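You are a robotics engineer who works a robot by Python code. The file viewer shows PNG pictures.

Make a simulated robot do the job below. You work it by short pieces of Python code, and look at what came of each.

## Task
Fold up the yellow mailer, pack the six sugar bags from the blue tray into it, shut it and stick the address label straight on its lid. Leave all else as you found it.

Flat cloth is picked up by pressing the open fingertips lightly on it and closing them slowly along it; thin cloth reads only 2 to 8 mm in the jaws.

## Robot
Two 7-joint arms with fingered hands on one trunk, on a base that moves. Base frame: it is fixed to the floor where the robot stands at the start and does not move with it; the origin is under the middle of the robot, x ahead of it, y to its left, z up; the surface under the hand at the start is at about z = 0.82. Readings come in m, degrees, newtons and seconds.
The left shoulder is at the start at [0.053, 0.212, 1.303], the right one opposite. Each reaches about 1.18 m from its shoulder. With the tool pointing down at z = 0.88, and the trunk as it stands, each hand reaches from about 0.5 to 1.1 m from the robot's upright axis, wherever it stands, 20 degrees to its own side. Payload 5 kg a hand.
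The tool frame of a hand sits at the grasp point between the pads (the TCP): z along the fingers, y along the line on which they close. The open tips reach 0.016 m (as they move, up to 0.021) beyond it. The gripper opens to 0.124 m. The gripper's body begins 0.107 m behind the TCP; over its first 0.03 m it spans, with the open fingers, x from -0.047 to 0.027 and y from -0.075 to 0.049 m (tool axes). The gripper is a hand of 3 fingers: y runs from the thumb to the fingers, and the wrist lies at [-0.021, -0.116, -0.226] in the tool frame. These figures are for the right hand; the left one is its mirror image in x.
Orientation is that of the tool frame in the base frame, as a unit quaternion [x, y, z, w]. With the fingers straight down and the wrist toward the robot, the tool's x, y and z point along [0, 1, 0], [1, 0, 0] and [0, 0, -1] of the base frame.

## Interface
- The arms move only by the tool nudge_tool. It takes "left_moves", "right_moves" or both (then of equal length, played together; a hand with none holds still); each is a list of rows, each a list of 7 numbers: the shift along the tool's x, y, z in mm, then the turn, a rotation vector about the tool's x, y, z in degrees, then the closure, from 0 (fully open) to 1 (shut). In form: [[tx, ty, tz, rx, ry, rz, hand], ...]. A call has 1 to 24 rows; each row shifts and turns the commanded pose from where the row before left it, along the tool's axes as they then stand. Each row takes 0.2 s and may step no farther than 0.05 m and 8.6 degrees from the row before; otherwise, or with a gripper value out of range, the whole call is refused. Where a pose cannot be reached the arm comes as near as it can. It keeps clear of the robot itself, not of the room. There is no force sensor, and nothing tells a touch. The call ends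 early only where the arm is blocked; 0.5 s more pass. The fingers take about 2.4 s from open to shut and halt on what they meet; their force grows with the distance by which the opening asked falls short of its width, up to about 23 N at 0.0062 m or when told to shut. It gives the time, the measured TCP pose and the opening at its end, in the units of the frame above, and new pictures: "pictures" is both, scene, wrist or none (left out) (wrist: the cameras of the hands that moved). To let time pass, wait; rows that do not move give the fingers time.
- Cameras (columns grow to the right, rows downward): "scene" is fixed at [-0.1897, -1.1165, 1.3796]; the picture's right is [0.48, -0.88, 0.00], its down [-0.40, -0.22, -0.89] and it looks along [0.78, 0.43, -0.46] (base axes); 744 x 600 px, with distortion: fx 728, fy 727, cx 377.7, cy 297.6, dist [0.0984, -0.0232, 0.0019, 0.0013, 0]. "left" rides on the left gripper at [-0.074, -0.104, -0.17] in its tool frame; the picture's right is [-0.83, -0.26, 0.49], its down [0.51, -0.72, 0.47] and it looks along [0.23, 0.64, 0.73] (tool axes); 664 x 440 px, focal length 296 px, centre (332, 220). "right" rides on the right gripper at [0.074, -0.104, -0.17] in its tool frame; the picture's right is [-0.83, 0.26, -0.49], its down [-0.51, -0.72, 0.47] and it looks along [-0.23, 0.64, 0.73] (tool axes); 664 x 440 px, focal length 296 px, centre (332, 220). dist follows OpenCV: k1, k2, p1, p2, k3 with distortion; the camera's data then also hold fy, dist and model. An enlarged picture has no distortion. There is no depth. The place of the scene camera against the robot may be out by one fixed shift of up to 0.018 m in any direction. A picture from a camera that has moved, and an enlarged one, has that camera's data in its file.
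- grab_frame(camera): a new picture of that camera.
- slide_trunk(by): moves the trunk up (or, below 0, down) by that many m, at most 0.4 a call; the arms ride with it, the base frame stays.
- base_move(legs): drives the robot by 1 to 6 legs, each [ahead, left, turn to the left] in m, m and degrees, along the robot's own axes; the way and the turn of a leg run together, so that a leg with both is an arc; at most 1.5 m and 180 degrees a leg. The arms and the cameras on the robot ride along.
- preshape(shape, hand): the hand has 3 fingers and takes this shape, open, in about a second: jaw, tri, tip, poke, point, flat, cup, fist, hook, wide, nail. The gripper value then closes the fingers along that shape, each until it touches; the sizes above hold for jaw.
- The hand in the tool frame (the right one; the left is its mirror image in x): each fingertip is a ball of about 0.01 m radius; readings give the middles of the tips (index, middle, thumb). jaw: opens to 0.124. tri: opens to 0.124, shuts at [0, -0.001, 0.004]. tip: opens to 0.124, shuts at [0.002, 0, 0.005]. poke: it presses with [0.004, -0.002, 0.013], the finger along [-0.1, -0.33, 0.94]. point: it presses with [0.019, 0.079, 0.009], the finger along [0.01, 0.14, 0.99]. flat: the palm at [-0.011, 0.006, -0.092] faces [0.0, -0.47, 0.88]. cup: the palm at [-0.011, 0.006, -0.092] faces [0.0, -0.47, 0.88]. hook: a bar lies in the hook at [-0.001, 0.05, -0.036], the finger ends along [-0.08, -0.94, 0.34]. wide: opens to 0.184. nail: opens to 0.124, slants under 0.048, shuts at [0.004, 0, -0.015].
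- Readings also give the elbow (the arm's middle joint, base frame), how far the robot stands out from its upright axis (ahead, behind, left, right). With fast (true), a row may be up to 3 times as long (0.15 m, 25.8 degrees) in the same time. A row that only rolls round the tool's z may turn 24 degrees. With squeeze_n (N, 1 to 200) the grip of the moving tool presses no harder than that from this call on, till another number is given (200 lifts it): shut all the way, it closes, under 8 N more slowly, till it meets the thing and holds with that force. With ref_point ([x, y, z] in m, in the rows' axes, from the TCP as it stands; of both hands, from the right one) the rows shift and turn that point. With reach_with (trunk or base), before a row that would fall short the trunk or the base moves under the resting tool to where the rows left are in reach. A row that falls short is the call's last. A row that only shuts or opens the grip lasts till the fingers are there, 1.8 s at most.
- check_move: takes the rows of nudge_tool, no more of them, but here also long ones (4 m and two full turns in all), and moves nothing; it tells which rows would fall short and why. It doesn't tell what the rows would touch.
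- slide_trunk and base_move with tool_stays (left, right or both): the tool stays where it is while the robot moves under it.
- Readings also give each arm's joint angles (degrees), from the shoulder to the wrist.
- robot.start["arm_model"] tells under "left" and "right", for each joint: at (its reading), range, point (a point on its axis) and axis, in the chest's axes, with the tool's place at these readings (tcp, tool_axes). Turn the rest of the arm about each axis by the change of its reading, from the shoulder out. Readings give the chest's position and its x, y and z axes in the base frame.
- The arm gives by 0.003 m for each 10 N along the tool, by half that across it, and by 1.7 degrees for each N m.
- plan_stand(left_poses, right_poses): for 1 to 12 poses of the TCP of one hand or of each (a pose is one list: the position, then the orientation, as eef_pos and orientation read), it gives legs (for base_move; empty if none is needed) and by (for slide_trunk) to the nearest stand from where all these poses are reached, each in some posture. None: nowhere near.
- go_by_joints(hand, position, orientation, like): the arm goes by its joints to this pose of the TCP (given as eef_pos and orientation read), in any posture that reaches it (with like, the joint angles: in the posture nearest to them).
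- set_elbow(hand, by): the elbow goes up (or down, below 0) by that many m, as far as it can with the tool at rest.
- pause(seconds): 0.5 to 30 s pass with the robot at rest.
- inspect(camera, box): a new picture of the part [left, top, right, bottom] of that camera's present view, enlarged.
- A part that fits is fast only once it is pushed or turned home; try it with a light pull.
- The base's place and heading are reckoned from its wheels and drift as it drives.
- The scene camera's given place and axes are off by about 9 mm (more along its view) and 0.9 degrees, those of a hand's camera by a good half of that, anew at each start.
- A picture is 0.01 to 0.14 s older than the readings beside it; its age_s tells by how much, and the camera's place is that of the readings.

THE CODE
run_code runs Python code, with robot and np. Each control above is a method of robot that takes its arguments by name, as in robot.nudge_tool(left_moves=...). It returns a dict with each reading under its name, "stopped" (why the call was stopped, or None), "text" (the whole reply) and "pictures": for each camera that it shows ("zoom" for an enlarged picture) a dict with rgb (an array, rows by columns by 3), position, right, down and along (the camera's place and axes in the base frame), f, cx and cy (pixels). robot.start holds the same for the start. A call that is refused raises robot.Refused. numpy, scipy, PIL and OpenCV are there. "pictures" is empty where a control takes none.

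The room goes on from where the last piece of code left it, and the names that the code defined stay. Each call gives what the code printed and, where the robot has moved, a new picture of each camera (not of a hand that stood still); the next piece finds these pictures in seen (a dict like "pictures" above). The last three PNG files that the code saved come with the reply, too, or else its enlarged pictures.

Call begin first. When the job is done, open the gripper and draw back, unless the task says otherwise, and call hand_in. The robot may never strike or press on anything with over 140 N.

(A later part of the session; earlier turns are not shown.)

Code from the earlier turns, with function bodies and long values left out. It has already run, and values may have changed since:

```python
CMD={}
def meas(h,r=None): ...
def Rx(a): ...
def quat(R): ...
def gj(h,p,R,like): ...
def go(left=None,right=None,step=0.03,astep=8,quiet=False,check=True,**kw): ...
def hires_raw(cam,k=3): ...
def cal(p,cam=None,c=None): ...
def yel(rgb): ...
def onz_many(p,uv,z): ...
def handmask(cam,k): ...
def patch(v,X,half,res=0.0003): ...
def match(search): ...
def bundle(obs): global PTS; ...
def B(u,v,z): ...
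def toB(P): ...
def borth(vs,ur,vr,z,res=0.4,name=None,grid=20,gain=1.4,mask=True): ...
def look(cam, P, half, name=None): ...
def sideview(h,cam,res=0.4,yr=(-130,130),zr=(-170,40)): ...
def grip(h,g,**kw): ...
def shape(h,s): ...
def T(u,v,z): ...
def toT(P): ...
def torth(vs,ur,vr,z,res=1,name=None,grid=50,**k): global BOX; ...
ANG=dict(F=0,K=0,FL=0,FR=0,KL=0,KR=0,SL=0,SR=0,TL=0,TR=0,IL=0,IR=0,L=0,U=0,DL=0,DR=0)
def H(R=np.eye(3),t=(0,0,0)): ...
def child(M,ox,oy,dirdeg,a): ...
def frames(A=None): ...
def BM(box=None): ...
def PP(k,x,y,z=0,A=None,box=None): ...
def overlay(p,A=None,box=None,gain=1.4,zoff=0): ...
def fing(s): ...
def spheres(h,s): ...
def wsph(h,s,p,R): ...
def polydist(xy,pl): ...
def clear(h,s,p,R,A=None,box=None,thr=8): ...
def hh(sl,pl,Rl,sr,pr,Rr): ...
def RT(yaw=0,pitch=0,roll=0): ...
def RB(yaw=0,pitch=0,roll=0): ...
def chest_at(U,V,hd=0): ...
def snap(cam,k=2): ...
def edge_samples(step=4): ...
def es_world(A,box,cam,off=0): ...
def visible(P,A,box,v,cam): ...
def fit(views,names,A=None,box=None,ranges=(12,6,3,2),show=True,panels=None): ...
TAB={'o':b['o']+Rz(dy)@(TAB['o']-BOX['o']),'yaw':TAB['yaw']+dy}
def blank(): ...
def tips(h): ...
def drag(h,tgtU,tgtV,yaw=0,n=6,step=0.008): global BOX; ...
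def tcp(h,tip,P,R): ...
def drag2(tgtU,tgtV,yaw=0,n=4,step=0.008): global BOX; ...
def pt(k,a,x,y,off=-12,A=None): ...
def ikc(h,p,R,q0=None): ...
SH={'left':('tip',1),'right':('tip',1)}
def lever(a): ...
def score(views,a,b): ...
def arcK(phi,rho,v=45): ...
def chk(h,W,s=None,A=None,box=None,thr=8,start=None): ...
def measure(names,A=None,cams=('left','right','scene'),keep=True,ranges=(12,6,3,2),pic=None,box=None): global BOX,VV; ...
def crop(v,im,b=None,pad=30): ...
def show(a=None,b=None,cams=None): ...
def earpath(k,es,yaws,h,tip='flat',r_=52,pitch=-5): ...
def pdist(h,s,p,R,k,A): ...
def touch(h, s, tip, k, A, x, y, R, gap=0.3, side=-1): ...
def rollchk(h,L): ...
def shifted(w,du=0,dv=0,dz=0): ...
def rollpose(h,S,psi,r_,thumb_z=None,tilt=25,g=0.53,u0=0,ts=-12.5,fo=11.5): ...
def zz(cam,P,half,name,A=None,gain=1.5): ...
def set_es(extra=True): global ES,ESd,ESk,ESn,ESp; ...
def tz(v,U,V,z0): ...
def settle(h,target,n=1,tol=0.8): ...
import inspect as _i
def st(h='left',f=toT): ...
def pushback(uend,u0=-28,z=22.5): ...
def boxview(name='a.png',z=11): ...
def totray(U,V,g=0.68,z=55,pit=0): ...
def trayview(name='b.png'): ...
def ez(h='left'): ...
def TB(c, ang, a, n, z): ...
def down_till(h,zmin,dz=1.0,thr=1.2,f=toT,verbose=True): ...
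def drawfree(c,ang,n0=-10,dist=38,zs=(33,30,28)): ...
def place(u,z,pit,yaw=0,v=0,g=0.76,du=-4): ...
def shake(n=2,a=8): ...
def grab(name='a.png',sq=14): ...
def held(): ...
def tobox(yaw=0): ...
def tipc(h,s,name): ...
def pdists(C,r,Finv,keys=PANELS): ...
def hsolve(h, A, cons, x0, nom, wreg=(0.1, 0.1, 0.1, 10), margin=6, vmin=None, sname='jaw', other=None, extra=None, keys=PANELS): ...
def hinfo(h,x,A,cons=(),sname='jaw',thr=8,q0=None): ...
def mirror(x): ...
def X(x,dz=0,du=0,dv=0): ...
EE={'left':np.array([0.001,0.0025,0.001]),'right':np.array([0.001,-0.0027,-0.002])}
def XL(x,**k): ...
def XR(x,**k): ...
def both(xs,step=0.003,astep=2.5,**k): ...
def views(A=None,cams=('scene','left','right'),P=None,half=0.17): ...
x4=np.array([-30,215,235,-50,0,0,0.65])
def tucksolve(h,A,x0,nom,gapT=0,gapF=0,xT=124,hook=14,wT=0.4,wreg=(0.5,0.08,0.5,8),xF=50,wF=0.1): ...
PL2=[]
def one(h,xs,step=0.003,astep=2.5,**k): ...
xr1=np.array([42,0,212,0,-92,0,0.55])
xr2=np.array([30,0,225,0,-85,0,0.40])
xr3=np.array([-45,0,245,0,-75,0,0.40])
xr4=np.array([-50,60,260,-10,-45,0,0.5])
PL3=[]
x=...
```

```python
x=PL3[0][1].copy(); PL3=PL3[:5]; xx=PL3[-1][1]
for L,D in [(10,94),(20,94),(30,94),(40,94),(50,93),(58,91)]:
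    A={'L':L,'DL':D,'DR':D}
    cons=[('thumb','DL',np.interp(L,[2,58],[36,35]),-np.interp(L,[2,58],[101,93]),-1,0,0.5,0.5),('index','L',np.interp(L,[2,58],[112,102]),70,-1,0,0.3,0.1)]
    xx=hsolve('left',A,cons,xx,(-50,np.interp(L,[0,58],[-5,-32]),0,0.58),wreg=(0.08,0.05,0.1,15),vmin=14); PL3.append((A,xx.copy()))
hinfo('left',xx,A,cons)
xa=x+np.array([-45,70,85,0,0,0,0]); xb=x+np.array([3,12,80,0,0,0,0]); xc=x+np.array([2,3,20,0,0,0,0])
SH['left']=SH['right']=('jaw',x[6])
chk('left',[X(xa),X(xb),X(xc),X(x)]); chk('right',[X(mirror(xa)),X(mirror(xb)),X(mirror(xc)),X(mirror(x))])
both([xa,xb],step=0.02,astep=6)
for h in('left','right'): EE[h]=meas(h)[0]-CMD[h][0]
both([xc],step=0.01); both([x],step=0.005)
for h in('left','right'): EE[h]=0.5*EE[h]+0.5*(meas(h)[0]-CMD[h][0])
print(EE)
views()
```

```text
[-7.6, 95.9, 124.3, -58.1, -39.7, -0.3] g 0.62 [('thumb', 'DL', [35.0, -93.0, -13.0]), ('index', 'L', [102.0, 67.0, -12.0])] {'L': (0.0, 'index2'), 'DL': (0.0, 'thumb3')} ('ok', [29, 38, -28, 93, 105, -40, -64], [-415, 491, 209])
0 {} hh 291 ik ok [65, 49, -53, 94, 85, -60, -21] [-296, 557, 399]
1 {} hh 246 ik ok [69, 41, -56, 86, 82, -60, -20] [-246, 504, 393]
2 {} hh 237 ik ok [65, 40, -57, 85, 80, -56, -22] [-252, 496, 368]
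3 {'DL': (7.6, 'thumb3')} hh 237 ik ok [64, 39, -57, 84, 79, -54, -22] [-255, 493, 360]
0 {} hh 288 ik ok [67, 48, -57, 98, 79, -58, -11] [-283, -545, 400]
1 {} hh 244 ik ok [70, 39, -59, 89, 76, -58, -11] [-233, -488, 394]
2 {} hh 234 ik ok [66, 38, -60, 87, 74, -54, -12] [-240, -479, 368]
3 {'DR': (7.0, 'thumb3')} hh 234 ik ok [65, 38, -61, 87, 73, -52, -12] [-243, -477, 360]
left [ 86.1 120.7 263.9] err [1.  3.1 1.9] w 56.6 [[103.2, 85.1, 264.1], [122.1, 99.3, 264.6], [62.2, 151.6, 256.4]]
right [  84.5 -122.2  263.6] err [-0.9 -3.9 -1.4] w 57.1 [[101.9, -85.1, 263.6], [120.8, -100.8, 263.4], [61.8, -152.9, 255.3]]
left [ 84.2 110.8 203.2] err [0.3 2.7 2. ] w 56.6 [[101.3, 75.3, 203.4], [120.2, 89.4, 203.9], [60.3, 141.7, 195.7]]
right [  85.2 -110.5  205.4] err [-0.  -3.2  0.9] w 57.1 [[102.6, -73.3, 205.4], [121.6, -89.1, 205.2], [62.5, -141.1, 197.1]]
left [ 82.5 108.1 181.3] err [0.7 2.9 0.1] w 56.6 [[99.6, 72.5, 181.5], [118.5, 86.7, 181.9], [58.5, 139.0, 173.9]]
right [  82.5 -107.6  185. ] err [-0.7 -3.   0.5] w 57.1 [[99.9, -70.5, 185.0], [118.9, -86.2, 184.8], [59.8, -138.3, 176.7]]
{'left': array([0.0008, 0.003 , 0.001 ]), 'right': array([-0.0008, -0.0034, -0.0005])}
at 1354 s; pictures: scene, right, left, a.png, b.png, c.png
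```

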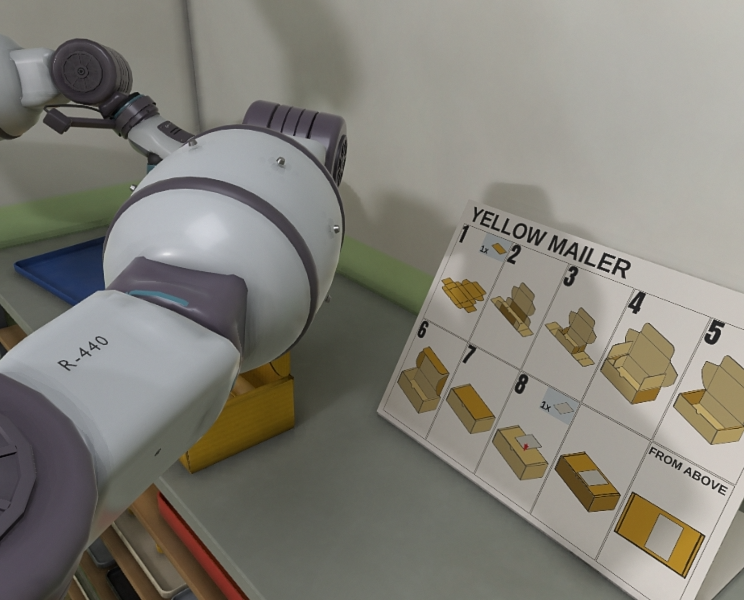

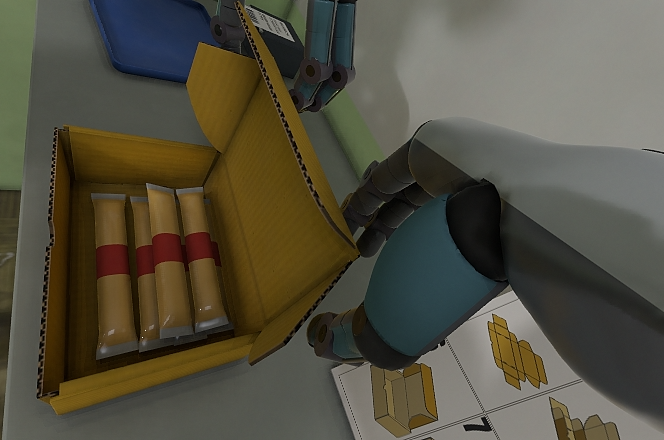

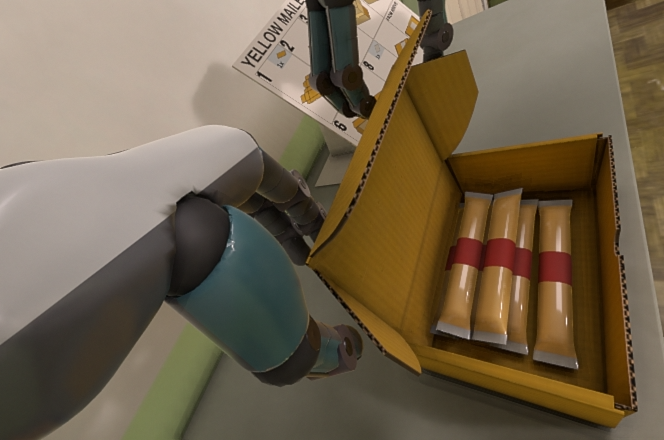

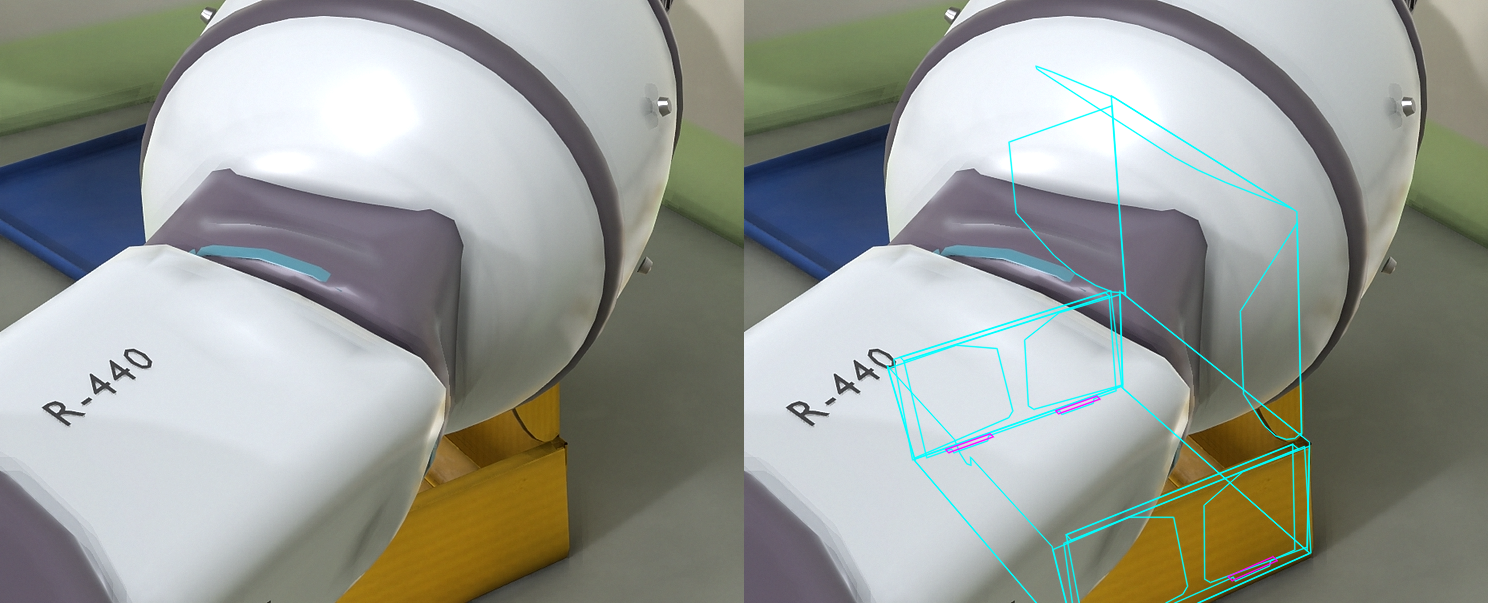

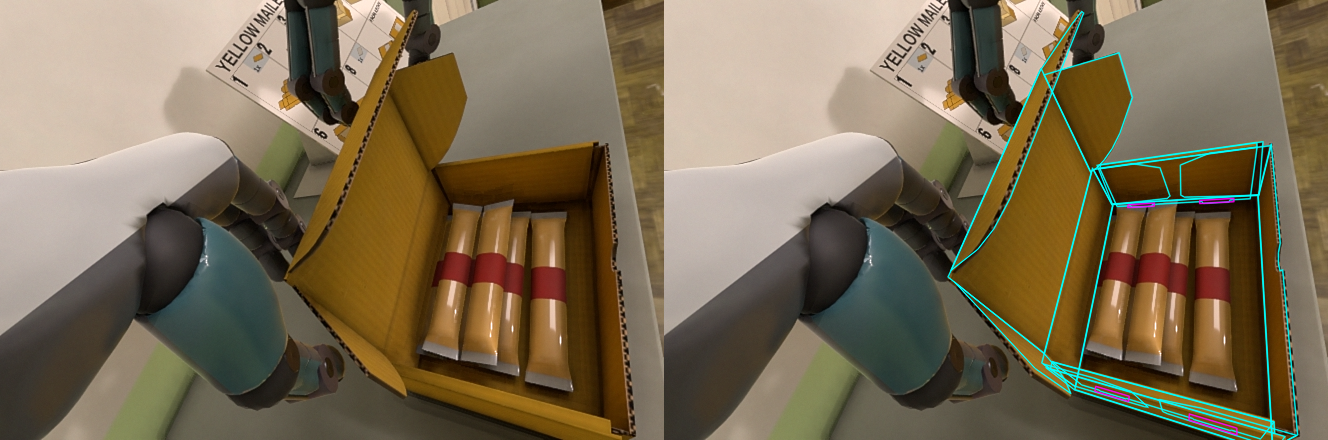

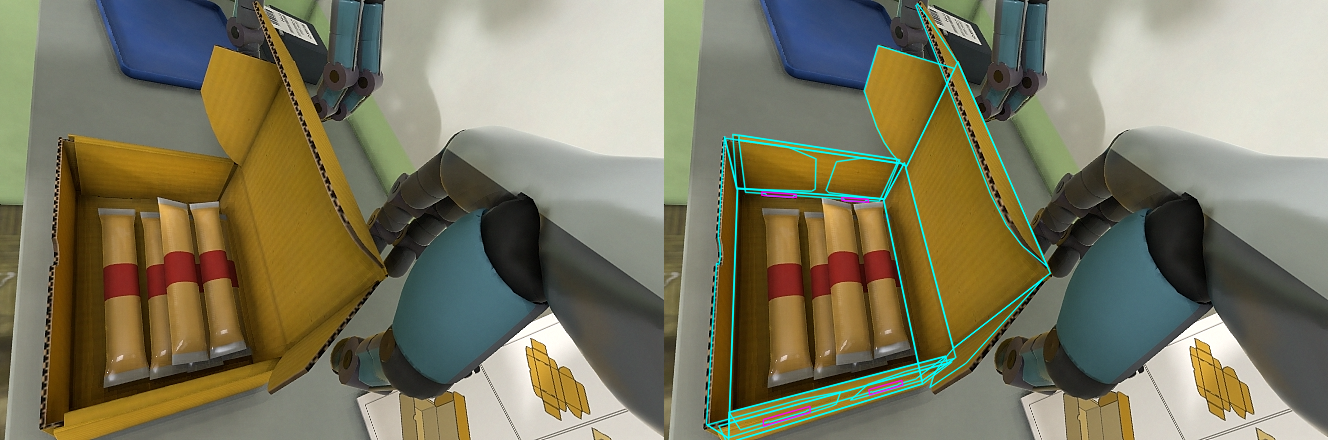

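```python
both([p[1] for p in PL3[1:6]],step=0.0025,astep=2)
a,b=measure(['L','U','DL','DR'],A={'L':10,'DL':92,'DR':92},cams=('left','right'),keep=False)
```

```text
left [ 56.   93.8 182. ] err [2.  4.1 2.7] w 50.3 [[75.6, 65.0, 185.4], [92.5, 82.0, 186.5], [29.9, 115.3, 170.5]]
right [ 56.6 -92.1 180.4] err [ 0.5 -3.8 -0.3] w 47.0 [[76.6, -63.2, 182.8], [93.5, -81.5, 182.7], [31.2, -113.5, 167.6]]
fit n 475 med 0.5 T [100.3  24.    0. ] yawT -0.55 {} {'L': (11.6, 26), 'U': (51.1, 69), 'DL': (89.4, 66), 'DR': (94.3, 80)}
at 1358 s; pictures: scene, right, left, a.png, b.png
```

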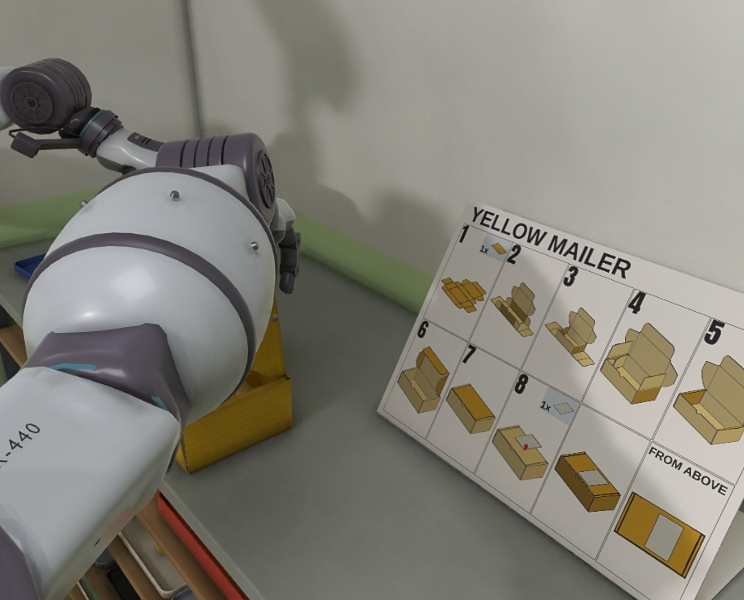

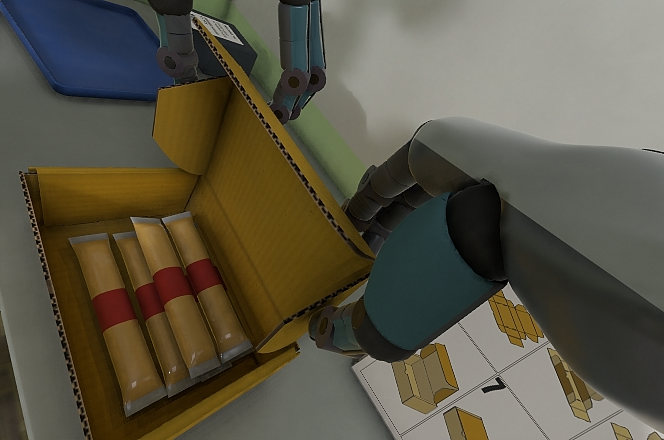

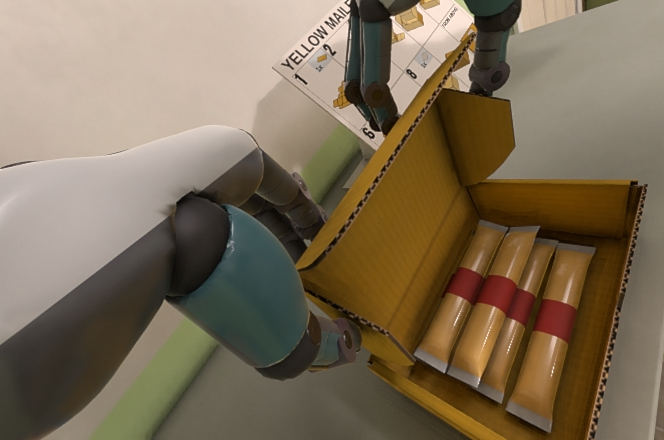

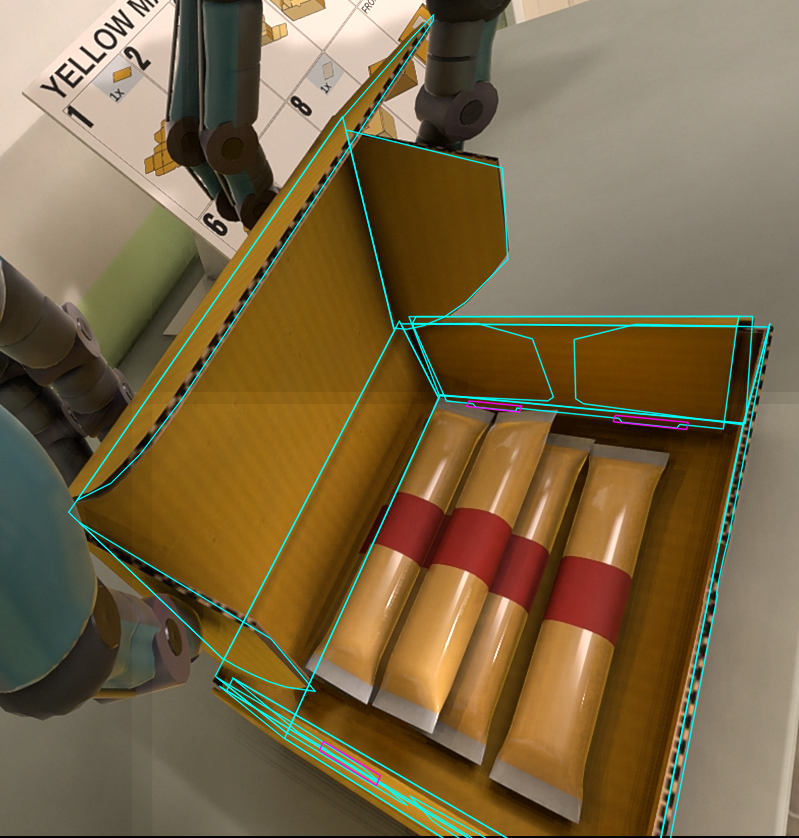

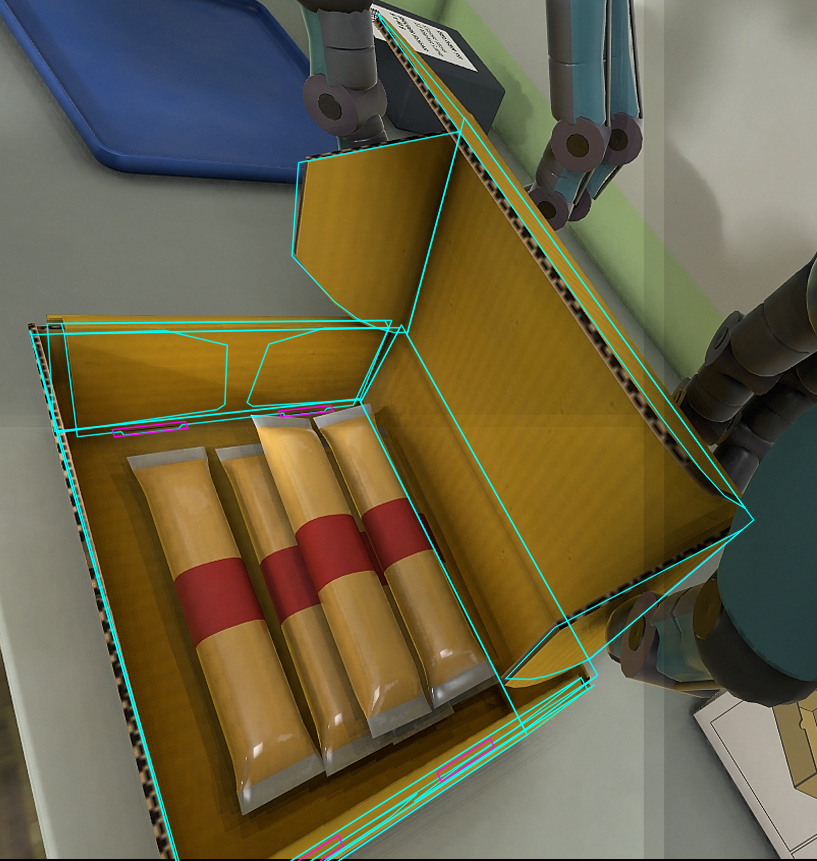

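```python
BOX={'o':T(101.5,24.7,0),'yaw':TAB['yaw']-0.9}
both([p[1] for p in PL3[6:8]],step=0.003,astep=2)
a,b=measure(['L','U','DL','DR'],A={'L':30,'DL':92,'DR':93,'U':56},cams=('left','right'),keep=False)
```

```text
left [ 21.   94.2 163.5] err [0.1 4.5 1.2] w 48.6 [[37.6, 65.2, 174.6], [54.5, 81.5, 174.7], [1.0, 115.3, 145.3]]
right [ 22.7 -93.  162. ] err [-0.4 -3.5 -1.8] w 49.3 [[39.6, -63.8, 171.9], [57.8, -80.9, 172.0], [0.6, -113.7, 144.0]]
fit n 619 med 0.44 T [97.5 25.3  0. ] yawT 0.21 {} {'L': (27.7, 34), 'U': (50.0, 114), 'DL': (94.2, 54), 'DR': (94.7, 44)}
at 1362 s; pictures: scene, right, left, a.png, b.png
```

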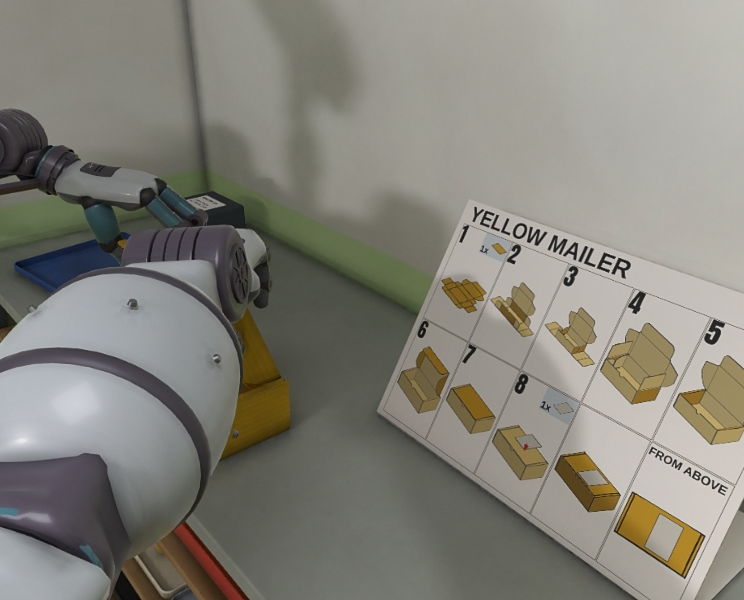

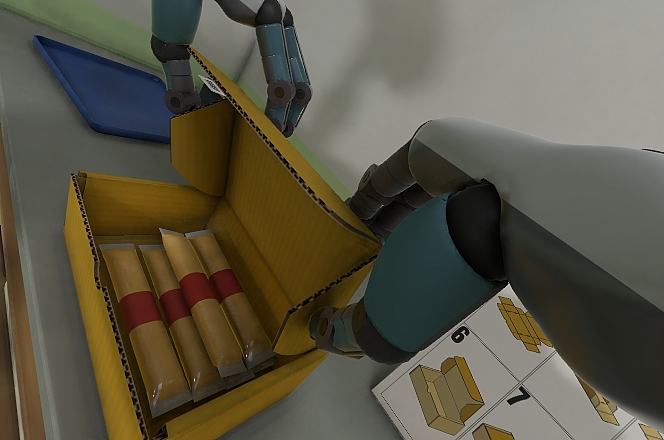

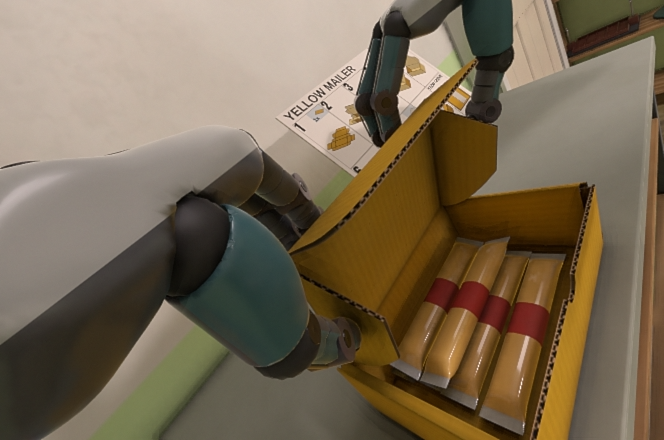

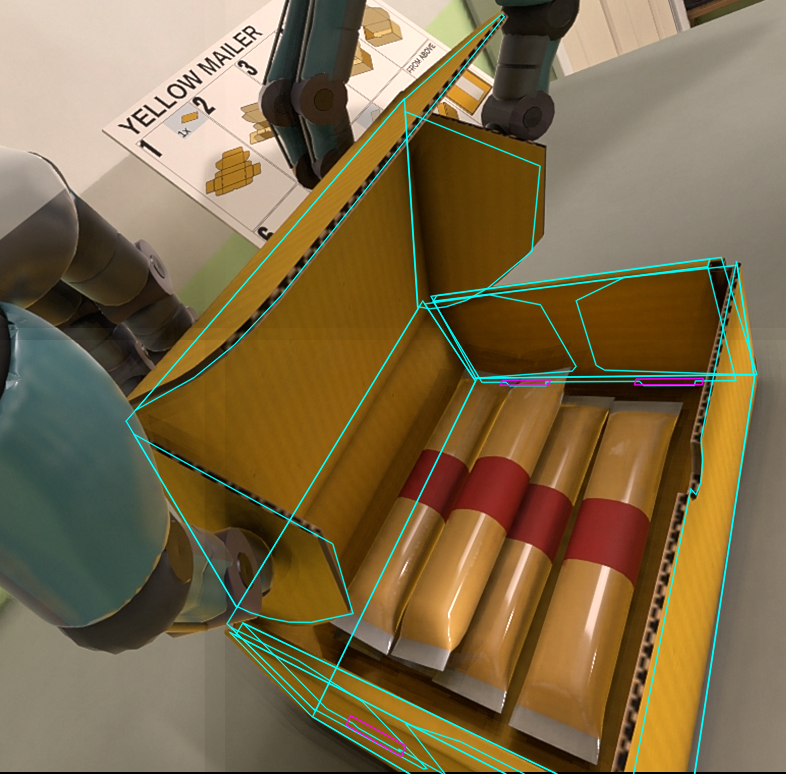

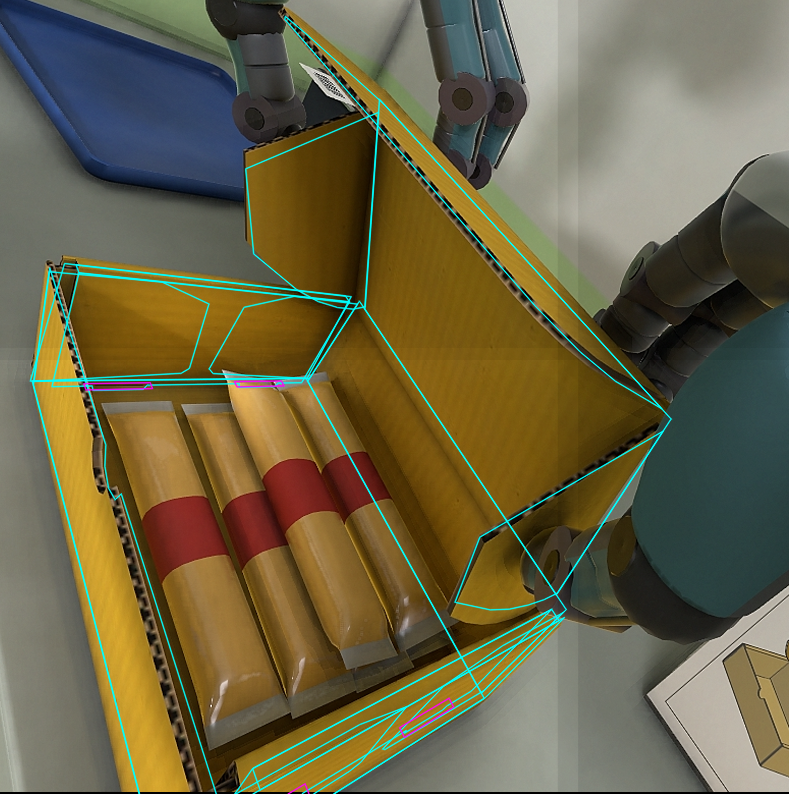

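```python
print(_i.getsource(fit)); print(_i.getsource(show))
VV={c:snap(c) for c in('left','right','scene')}
for L0,D0,u0 in[(24,88,95),(22,92,92),(26,85,97),(24,88,91)]:
    a,b=fit(list(VV.values()),['x','y','yaw','L','U','DL','DR'],A={'L':L0,'DL':D0,'DR':D0,'U':57},ranges=(20,12,6,3,2),box={'o':T(u0,25,0),'yaw':TAB['yaw']})
```

```text
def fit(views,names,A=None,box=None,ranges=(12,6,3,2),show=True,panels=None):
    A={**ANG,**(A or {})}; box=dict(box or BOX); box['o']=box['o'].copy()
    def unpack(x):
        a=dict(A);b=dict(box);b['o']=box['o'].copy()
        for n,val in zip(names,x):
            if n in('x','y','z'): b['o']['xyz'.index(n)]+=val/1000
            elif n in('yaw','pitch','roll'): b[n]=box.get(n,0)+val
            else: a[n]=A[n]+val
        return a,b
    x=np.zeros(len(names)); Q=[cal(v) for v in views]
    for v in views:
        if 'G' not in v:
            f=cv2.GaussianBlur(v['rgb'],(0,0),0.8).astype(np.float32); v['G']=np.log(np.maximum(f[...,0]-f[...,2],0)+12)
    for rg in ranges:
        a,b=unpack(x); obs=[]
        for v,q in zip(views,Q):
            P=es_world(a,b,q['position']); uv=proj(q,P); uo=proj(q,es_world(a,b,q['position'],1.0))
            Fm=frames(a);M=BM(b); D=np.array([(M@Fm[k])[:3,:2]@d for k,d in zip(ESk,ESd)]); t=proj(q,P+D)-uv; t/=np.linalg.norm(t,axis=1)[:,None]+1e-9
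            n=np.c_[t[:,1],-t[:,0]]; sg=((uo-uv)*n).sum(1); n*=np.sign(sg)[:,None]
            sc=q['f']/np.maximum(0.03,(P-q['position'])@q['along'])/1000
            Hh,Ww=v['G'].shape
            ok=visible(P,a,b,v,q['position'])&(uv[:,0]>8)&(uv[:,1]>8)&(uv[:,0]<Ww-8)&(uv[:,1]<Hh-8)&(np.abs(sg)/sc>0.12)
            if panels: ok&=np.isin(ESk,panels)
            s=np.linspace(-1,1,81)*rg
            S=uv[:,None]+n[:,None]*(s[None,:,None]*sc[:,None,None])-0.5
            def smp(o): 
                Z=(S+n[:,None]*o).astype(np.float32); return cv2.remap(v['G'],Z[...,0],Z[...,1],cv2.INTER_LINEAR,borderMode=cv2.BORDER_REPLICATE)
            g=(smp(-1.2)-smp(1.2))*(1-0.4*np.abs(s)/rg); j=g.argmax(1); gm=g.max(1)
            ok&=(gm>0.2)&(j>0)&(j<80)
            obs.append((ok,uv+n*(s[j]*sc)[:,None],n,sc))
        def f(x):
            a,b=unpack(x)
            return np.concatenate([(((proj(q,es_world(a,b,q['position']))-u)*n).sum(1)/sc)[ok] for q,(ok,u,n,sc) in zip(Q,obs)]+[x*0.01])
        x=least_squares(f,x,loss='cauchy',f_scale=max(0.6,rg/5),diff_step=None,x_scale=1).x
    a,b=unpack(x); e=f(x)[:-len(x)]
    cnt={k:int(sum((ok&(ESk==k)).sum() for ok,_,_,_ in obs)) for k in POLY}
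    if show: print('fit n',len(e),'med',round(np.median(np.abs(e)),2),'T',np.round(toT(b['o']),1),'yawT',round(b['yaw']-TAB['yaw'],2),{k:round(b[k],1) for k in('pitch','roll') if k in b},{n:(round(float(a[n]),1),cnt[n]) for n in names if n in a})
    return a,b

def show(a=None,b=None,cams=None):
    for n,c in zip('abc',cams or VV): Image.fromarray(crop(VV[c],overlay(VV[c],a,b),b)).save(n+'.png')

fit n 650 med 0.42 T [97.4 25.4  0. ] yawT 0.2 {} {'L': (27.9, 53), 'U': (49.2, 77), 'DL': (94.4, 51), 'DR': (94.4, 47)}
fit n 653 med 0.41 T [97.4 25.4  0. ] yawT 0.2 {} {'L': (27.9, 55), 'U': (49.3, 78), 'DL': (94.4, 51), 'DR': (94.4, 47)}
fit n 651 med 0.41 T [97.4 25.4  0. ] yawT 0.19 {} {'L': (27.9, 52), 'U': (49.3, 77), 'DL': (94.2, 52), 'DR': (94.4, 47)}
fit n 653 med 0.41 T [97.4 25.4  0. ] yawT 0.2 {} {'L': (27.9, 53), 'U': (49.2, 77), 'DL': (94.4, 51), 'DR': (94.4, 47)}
at 1362 s; pictures: 2216_zoom.png, 2217_zoom.png, 2218_zoom.png
```

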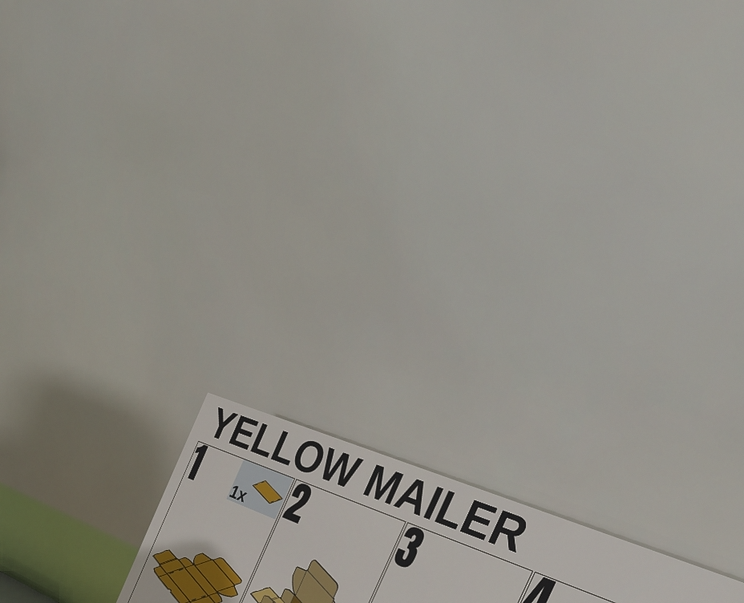

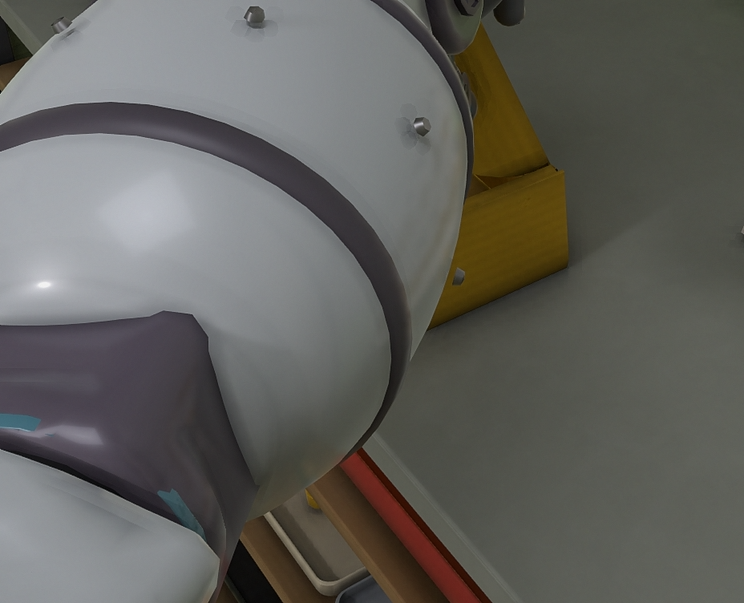

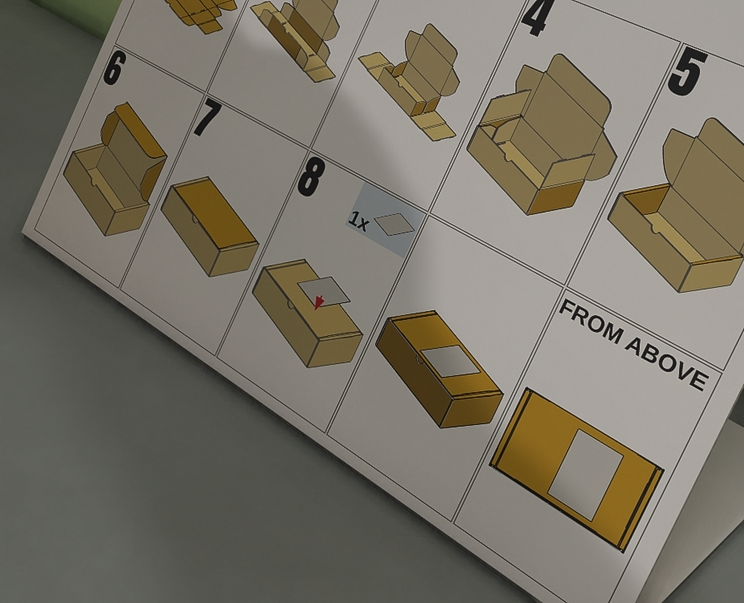

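```python
for K0,L0,D0,u0 in[(89,24,90,100),(88,22,88,97)]:
    a,b=fit(list(VV.values()),['x','y','yaw','F','K','L','U','DL','DR'],A={'K':K0,'L':L0,'DL':D0,'DR':D0,'U':57},ranges=(12,6,3,2),box={'o':T(u0,25,0),'yaw':TAB['yaw']})
a,b=fit(list(VV.values()),['x','y','z','yaw','pitch','F','K','L','U','DL','DR'],A=a,ranges=(8,6,3,2),box=b)
show(a,b)
```

```text
fit n 748 med 0.38 T [97.3 25.4  0. ] yawT 0.14 {} {'F': (85.6, 163), 'K': (90.5, 3), 'L': (19.8, 67), 'U': (55.1, 128), 'DL': (92.1, 68), 'DR': (93.0, 68)}
fit n 750 med 0.38 T [97.2 25.4  0. ] yawT 0.14 {} {'F': (85.6, 163), 'K': (90.4, 3), 'L': (19.9, 67), 'U': (55.1, 128), 'DL': (92.2, 69), 'DR': (92.9, 68)}
fit n 806 med 0.45 T [97.1 25.6  1.3] yawT 0.11 {'pitch': np.float64(0.1)} {'F': (85.3, 161), 'K': (90.8, 3), 'L': (19.6, 70), 'U': (56.0, 129), 'DL': (92.3, 74), 'DR': (92.5, 74)}
at 1362 s; pictures: a.png, b.png, c.png
```

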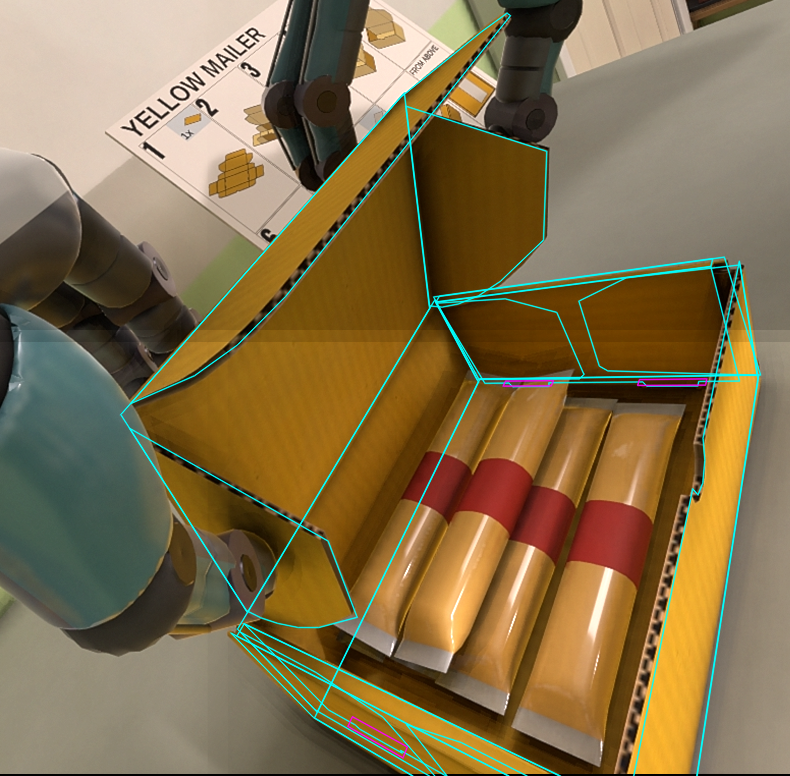

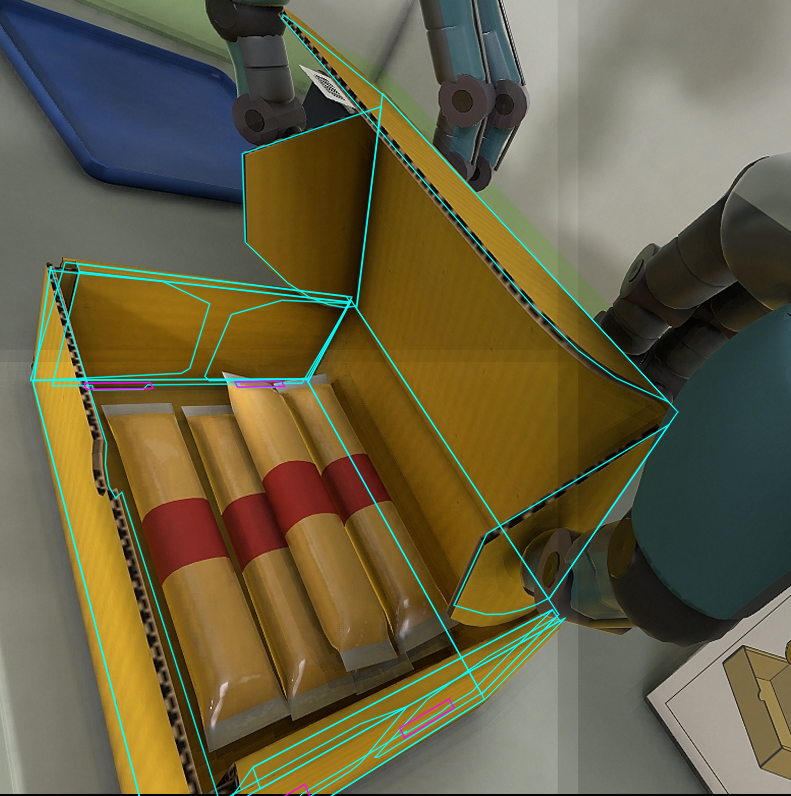

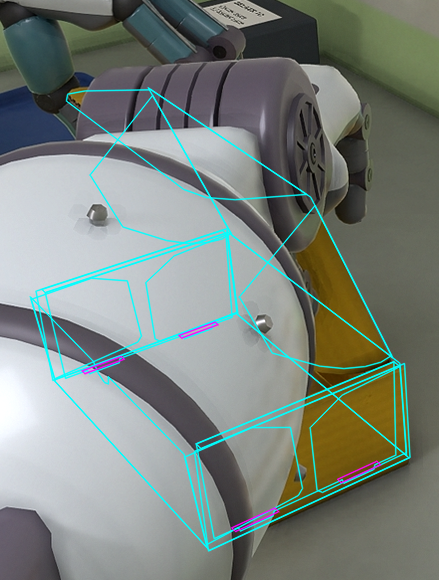

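```python
BOX={'o':T(97.3,25.4,0),'yaw':TAB['yaw']+0.14}; ANG.update(F=85.5,K=90.5,L=19.8,U=55.5,DL=92,DR=92.5)
def inpanel(P,k,A=None): return (np.linalg.inv(BM()@frames(A)[k])@np.r_[P,1])[:3]
for h,k in(('left','DL'),('right','DR')):
    t=tips(h); print(h,np.round(inpanel(t[2],k),1),np.round(inpanel(t[0],'L'),1),np.round(toB(meas(h)[0]),1))
xx=PL3[7][1].copy(); PL4=[]
for L,D in [(22,94),(30,94),(38,94),(46,94),(54,92)]:
    A={'L':L,'DL':D,'DR':D}
    cons=[('thumb','DL',33,-np.interp(L,[20,54],[95,88]),-1,0,0.5,0.5),('index','L',np.interp(L,[20,54],[104,97]),64,-1,0,0.3,0.1)]
    xx=hsolve('left',A,cons,xx,(-50,np.interp(L,[20,54],[-22,-33]),0,0.58),wreg=(0.08,0.05,0.1,15),vmin=14); PL4.append((A,xx.copy())); hinfo('left',xx,A,cons)
```

```text
left [ 32.6 -89.9 -11.2] [104.9  63.8 -10.7] [ 27.   93.1 163.5]
right [ 37.3  90.2 -11.6] [102.5 -65.2  -9.4] [ 25.2 -94.1 162. ]
[23.3, 91.2, 164.2, -47.8, -22.2, 0.0] g 0.60 [('thumb', 'DL', [33.0, -95.0, -13.0]), ('index', 'L', [104.0, 60.0, -12.0])] {'L': (0.0, 'index2'), 'DL': (0.0, 'thumb3')} ('ok', [52, 48, -56, 101, 69, -33, -8], [-338, 551, 329])
[12.3, 91.6, 155.0, -50.1, -26.7, -0.0] g 0.60 [('thumb', 'DL', [33.0, -93.0, -13.0]), ('index', 'L', [102.0, 61.0, -12.0])] {'L': (0.0, 'index2'), 'DL': (0.0, 'thumb3')} ('ok', [49, 50, -56, 101, 76, -27, -18], [-355, 559, 323])
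[3.1, 92.0, 144.6, -53.0, -31.0, -0.1] g 0.61 [('thumb', 'DL', [33.0, -91.0, -13.0]), ('index', 'L', [100.0, 61.0, -12.0])] {'L': (0.0, 'index2'), 'DL': (0.0, 'thumb3')} ('ok', [43, 49, -50, 100, 88, -26, -34], [-376, 554, 297])
[-4.4, 92.3, 133.0, -56.6, -34.8, -0.2] g 0.61 [('thumb', 'DL', [33.0, -90.0, -13.0]), ('index', 'L', [98.0, 62.0, -12.0])] {'L': (0.0, 'index2'), 'DL': (0.0, 'thumb3')} ('ok', [35, 44, -39, 97, 98, -32, -51], [-401, 530, 252])
[-9.8, 93.4, 120.9, -61.5, -37.5, -0.3] g 0.61 [('thumb', 'DL', [33.0, -88.0, -13.0]), ('index', 'L', [96.0, 63.0, -12.0])] {'L': (0.0, 'index2'), 'DL': (0.0, 'thumb3')} ('ok', [30, 39, -31, 94, 104, -41, -63], [-412, 501, 218])
at 1362 s; pictures: none, as the robot has not moved
```

```python
xx=PL3[7][1].copy(); PL4=[]
for L,D in [(23,94),(30,94),(38,94),(46,94),(52,92)]:
    A={'L':L,'DL':D,'DR':D}
    cons=[('thumb','DL',33,-np.interp(L,[20,54],[90,84]),-1,0,0.5,0.5),('index','L',np.interp(L,[20,54],[103,97]),64,-1,0,0.3,0.1)]
    xx=hsolve('left',A,cons,xx,(-50,np.interp(L,[20,54],[-22,-33]),0,0.58),wreg=(0.08,0.05,0.1,15),vmin=14); PL4.append((A,xx.copy())); hinfo('left',xx,A,cons)
both([p[1] for p in PL4[:3]],step=0.003,astep=2)
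a,b=measure(['K','L','U','DL','DR'],A={'L':37,'DL':92,'DR':93},cams=('left','right'),keep=False)
```

```text
[22.9, 91.5, 160.3, -48.9, -25.8, -0.1] g 0.60 [('thumb', 'DL', [33.0, -89.0, -13.0]), ('index', 'L', [103.0, 61.0, -12.0])] {'L': (0.0, 'index2'), 'DL': (0.0, 'thumb3')} ('ok', [50, 49, -56, 100, 74, -29, -15], [-347, 555, 325])
[13.7, 91.9, 152.6, -51.2, -29.7, -0.1] g 0.60 [('thumb', 'DL', [33.0, -88.0, -13.0]), ('index', 'L', [101.0, 61.0, -12.0])] {'L': (0.0, 'index2'), 'DL': (0.0, 'thumb3')} ('ok', [46, 49, -53, 100, 83, -26, -27], [-363, 557, 311])
[4.6, 92.3, 142.5, -54.6, -33.8, -0.2] g 0.60 [('thumb', 'DL', [33.0, -87.0, -13.0]), ('index', 'L', [100.0, 62.0, -12.0])] {'L': (0.0, 'index2'), 'DL': (0.0, 'thumb3')} ('ok', [38, 46, -43, 98, 95, -29, -44], [-389, 539, 270])
[-2.7, 92.7, 131.4, -58.7, -37.4, -0.3] g 0.61 [('thumb', 'DL', [33.0, -86.0, -13.0]), ('index', 'L', [98.0, 63.0, -12.0])] {'L': (0.0, 'index2'), 'DL': (0.0, 'thumb3')} ('ok', [32, 41, -33, 95, 102, -37, -58], [-408, 510, 228])
[-6.8, 93.6, 122.7, -62.8, -39.1, -0.3] g 0.61 [('thumb', 'DL', [33.0, -85.0, -13.0]), ('index', 'L', [97.0, 63.0, -12.0])] {'L': (0.0, 'index2'), 'DL': (0.0, 'thumb3')} ('ok', [30, 37, -29, 92, 106, -43, -66], [-411, 490, 210])
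left [  5.4  92.8 143.1] err [1.7 3.1 1.6] w 49.9 [[16.1, 62.9, 158.4], [35.3, 76.0, 157.6], [-10.6, 115.5, 120.6]]
right [  4.8 -92.2 142.8] err [-0.6 -3.4 -0.2] w 50.9 [[15.0, -62.4, 158.4], [36.3, -75.9, 157.4], [-12.0, -114.1, 120.8]]
fit n 716 med 0.47 T [91.7 25.8  0. ] yawT 1.08 {} {'K': (92.4, 0), 'L': (31.7, 86), 'U': (58.6, 133), 'DL': (89.2, 73), 'DR': (93.8, 63)}
at 1366 s; pictures: scene, right, left, a.png, b.png
```

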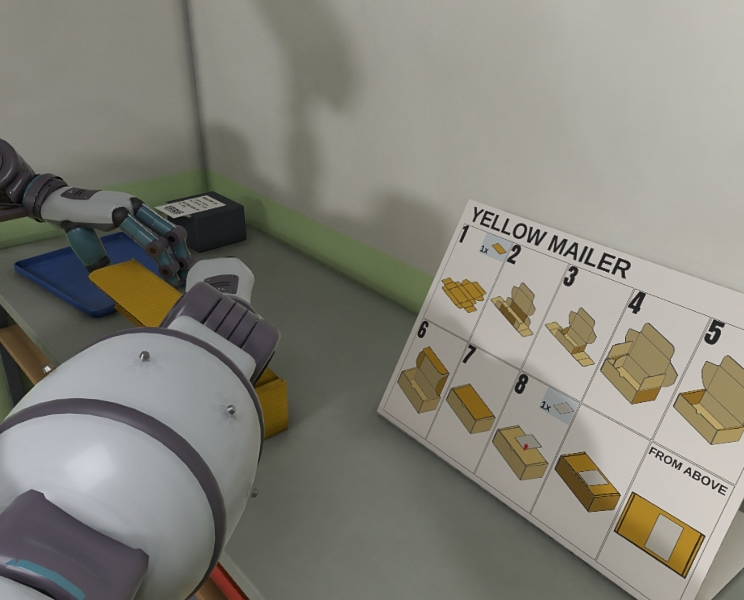

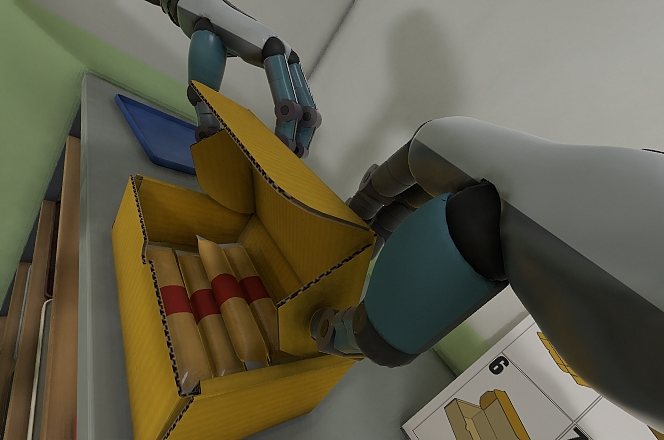

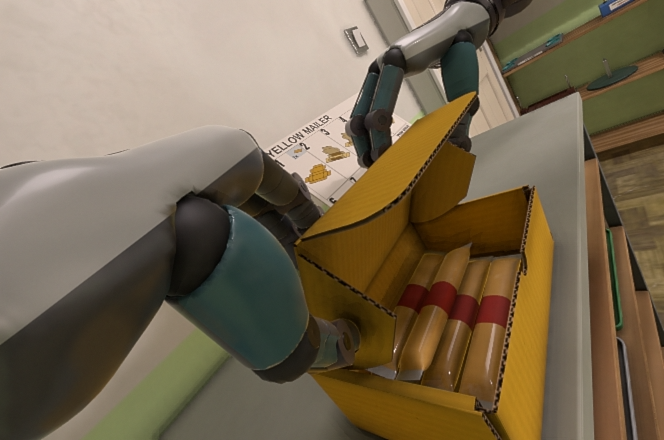

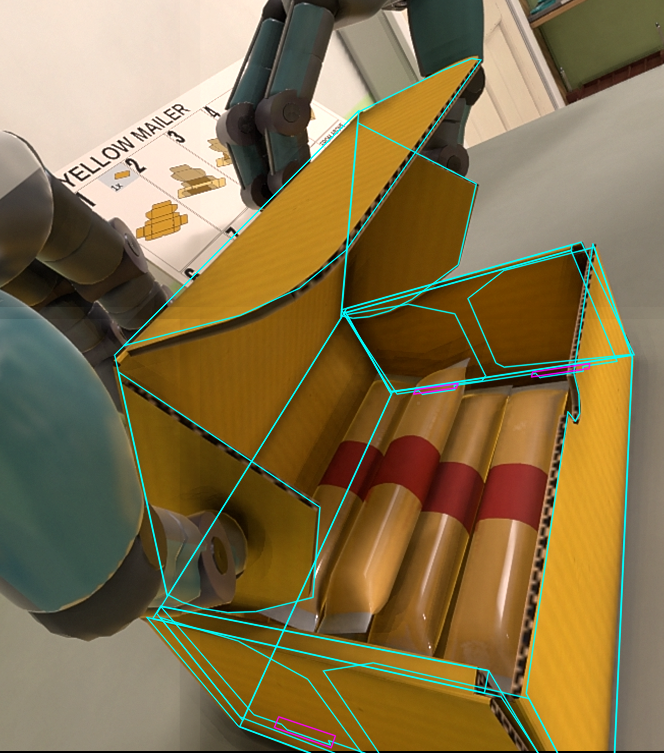

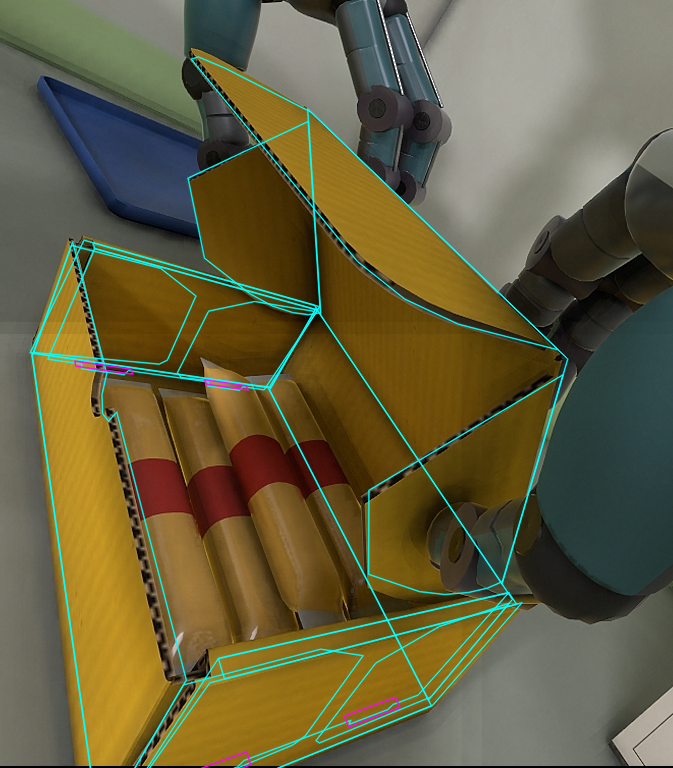

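```python
BOX=b; ANG.update(a)
def contacts():
    for h,k in(('left','DL'),('right','DR')):
        t=tips(h); print(h,np.round(inpanel(t[2],k),1),np.round(inpanel(t[0],'L'),1),np.round(toB(meas(h)[0]),1))
contacts()
xx=PL4[2][1].copy(); PL5=[]
for L,D in [(36,94),(43,94),(50,93)]:
    A={'L':L,'DL':D,'DR':D}
    cons=[('thumb','DL',33,-np.interp(L,[32,50],[84,80]),-1,0,0.5,0.5),('index','L',np.interp(L,[32,50],[99,94]),64,-1,0,0.3,0.1)]
    xx=hsolve('left',A,cons,xx,(-54,np.interp(L,[32,54],[-33,-37]),0,0.6),wreg=(0.08,0.05,0.1,15),vmin=14); PL5.append((A,xx.copy())); hinfo('left',xx,A,cons)
```

```text
left [ 31.2 -79.3 -10.2] [ 96.1  62.1 -11.5] [ 12.5  92.1 143.1]
right [ 34.5  82.3 -12.2] [ 97.8 -63.2  -8.9] [  8.8 -92.8 142.8]
[4.1, 93.0, 140.4, -55.0, -35.5, -0.1] g 0.61 [('thumb', 'DL', [33.0, -83.0, -13.0]), ('index', 'L', [98.0, 63.0, -12.0])] {'L': (0.0, 'index2'), 'DL': (0.0, 'thumb3')} ('ok', [41, 50, -50, 100, 101, -22, -48], [-387, 561, 294])
[-1.8, 93.3, 130.5, -58.5, -38.4, -0.2] g 0.61 [('thumb', 'DL', [33.0, -82.0, -13.0]), ('index', 'L', [96.0, 64.0, -12.0])] {'L': (0.0, 'index2'), 'DL': (0.0, 'thumb3')} ('ok', [35, 46, -42, 97, 110, -28, -62], [-403, 542, 261])
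[-6.2, 93.9, 120.3, -62.9, -40.5, -0.2] g 0.62 [('thumb', 'DL', [33.0, -80.0, -12.0]), ('index', 'L', [94.0, 64.0, -12.0])] {'L': (0.0, 'index2'), 'DL': (-0.0, 'thumb3')} ('ok', [32, 43, -37, 93, 116, -35, -71], [-408, 524, 239])
at 1366 s; pictures: none, as the robot has not moved
```

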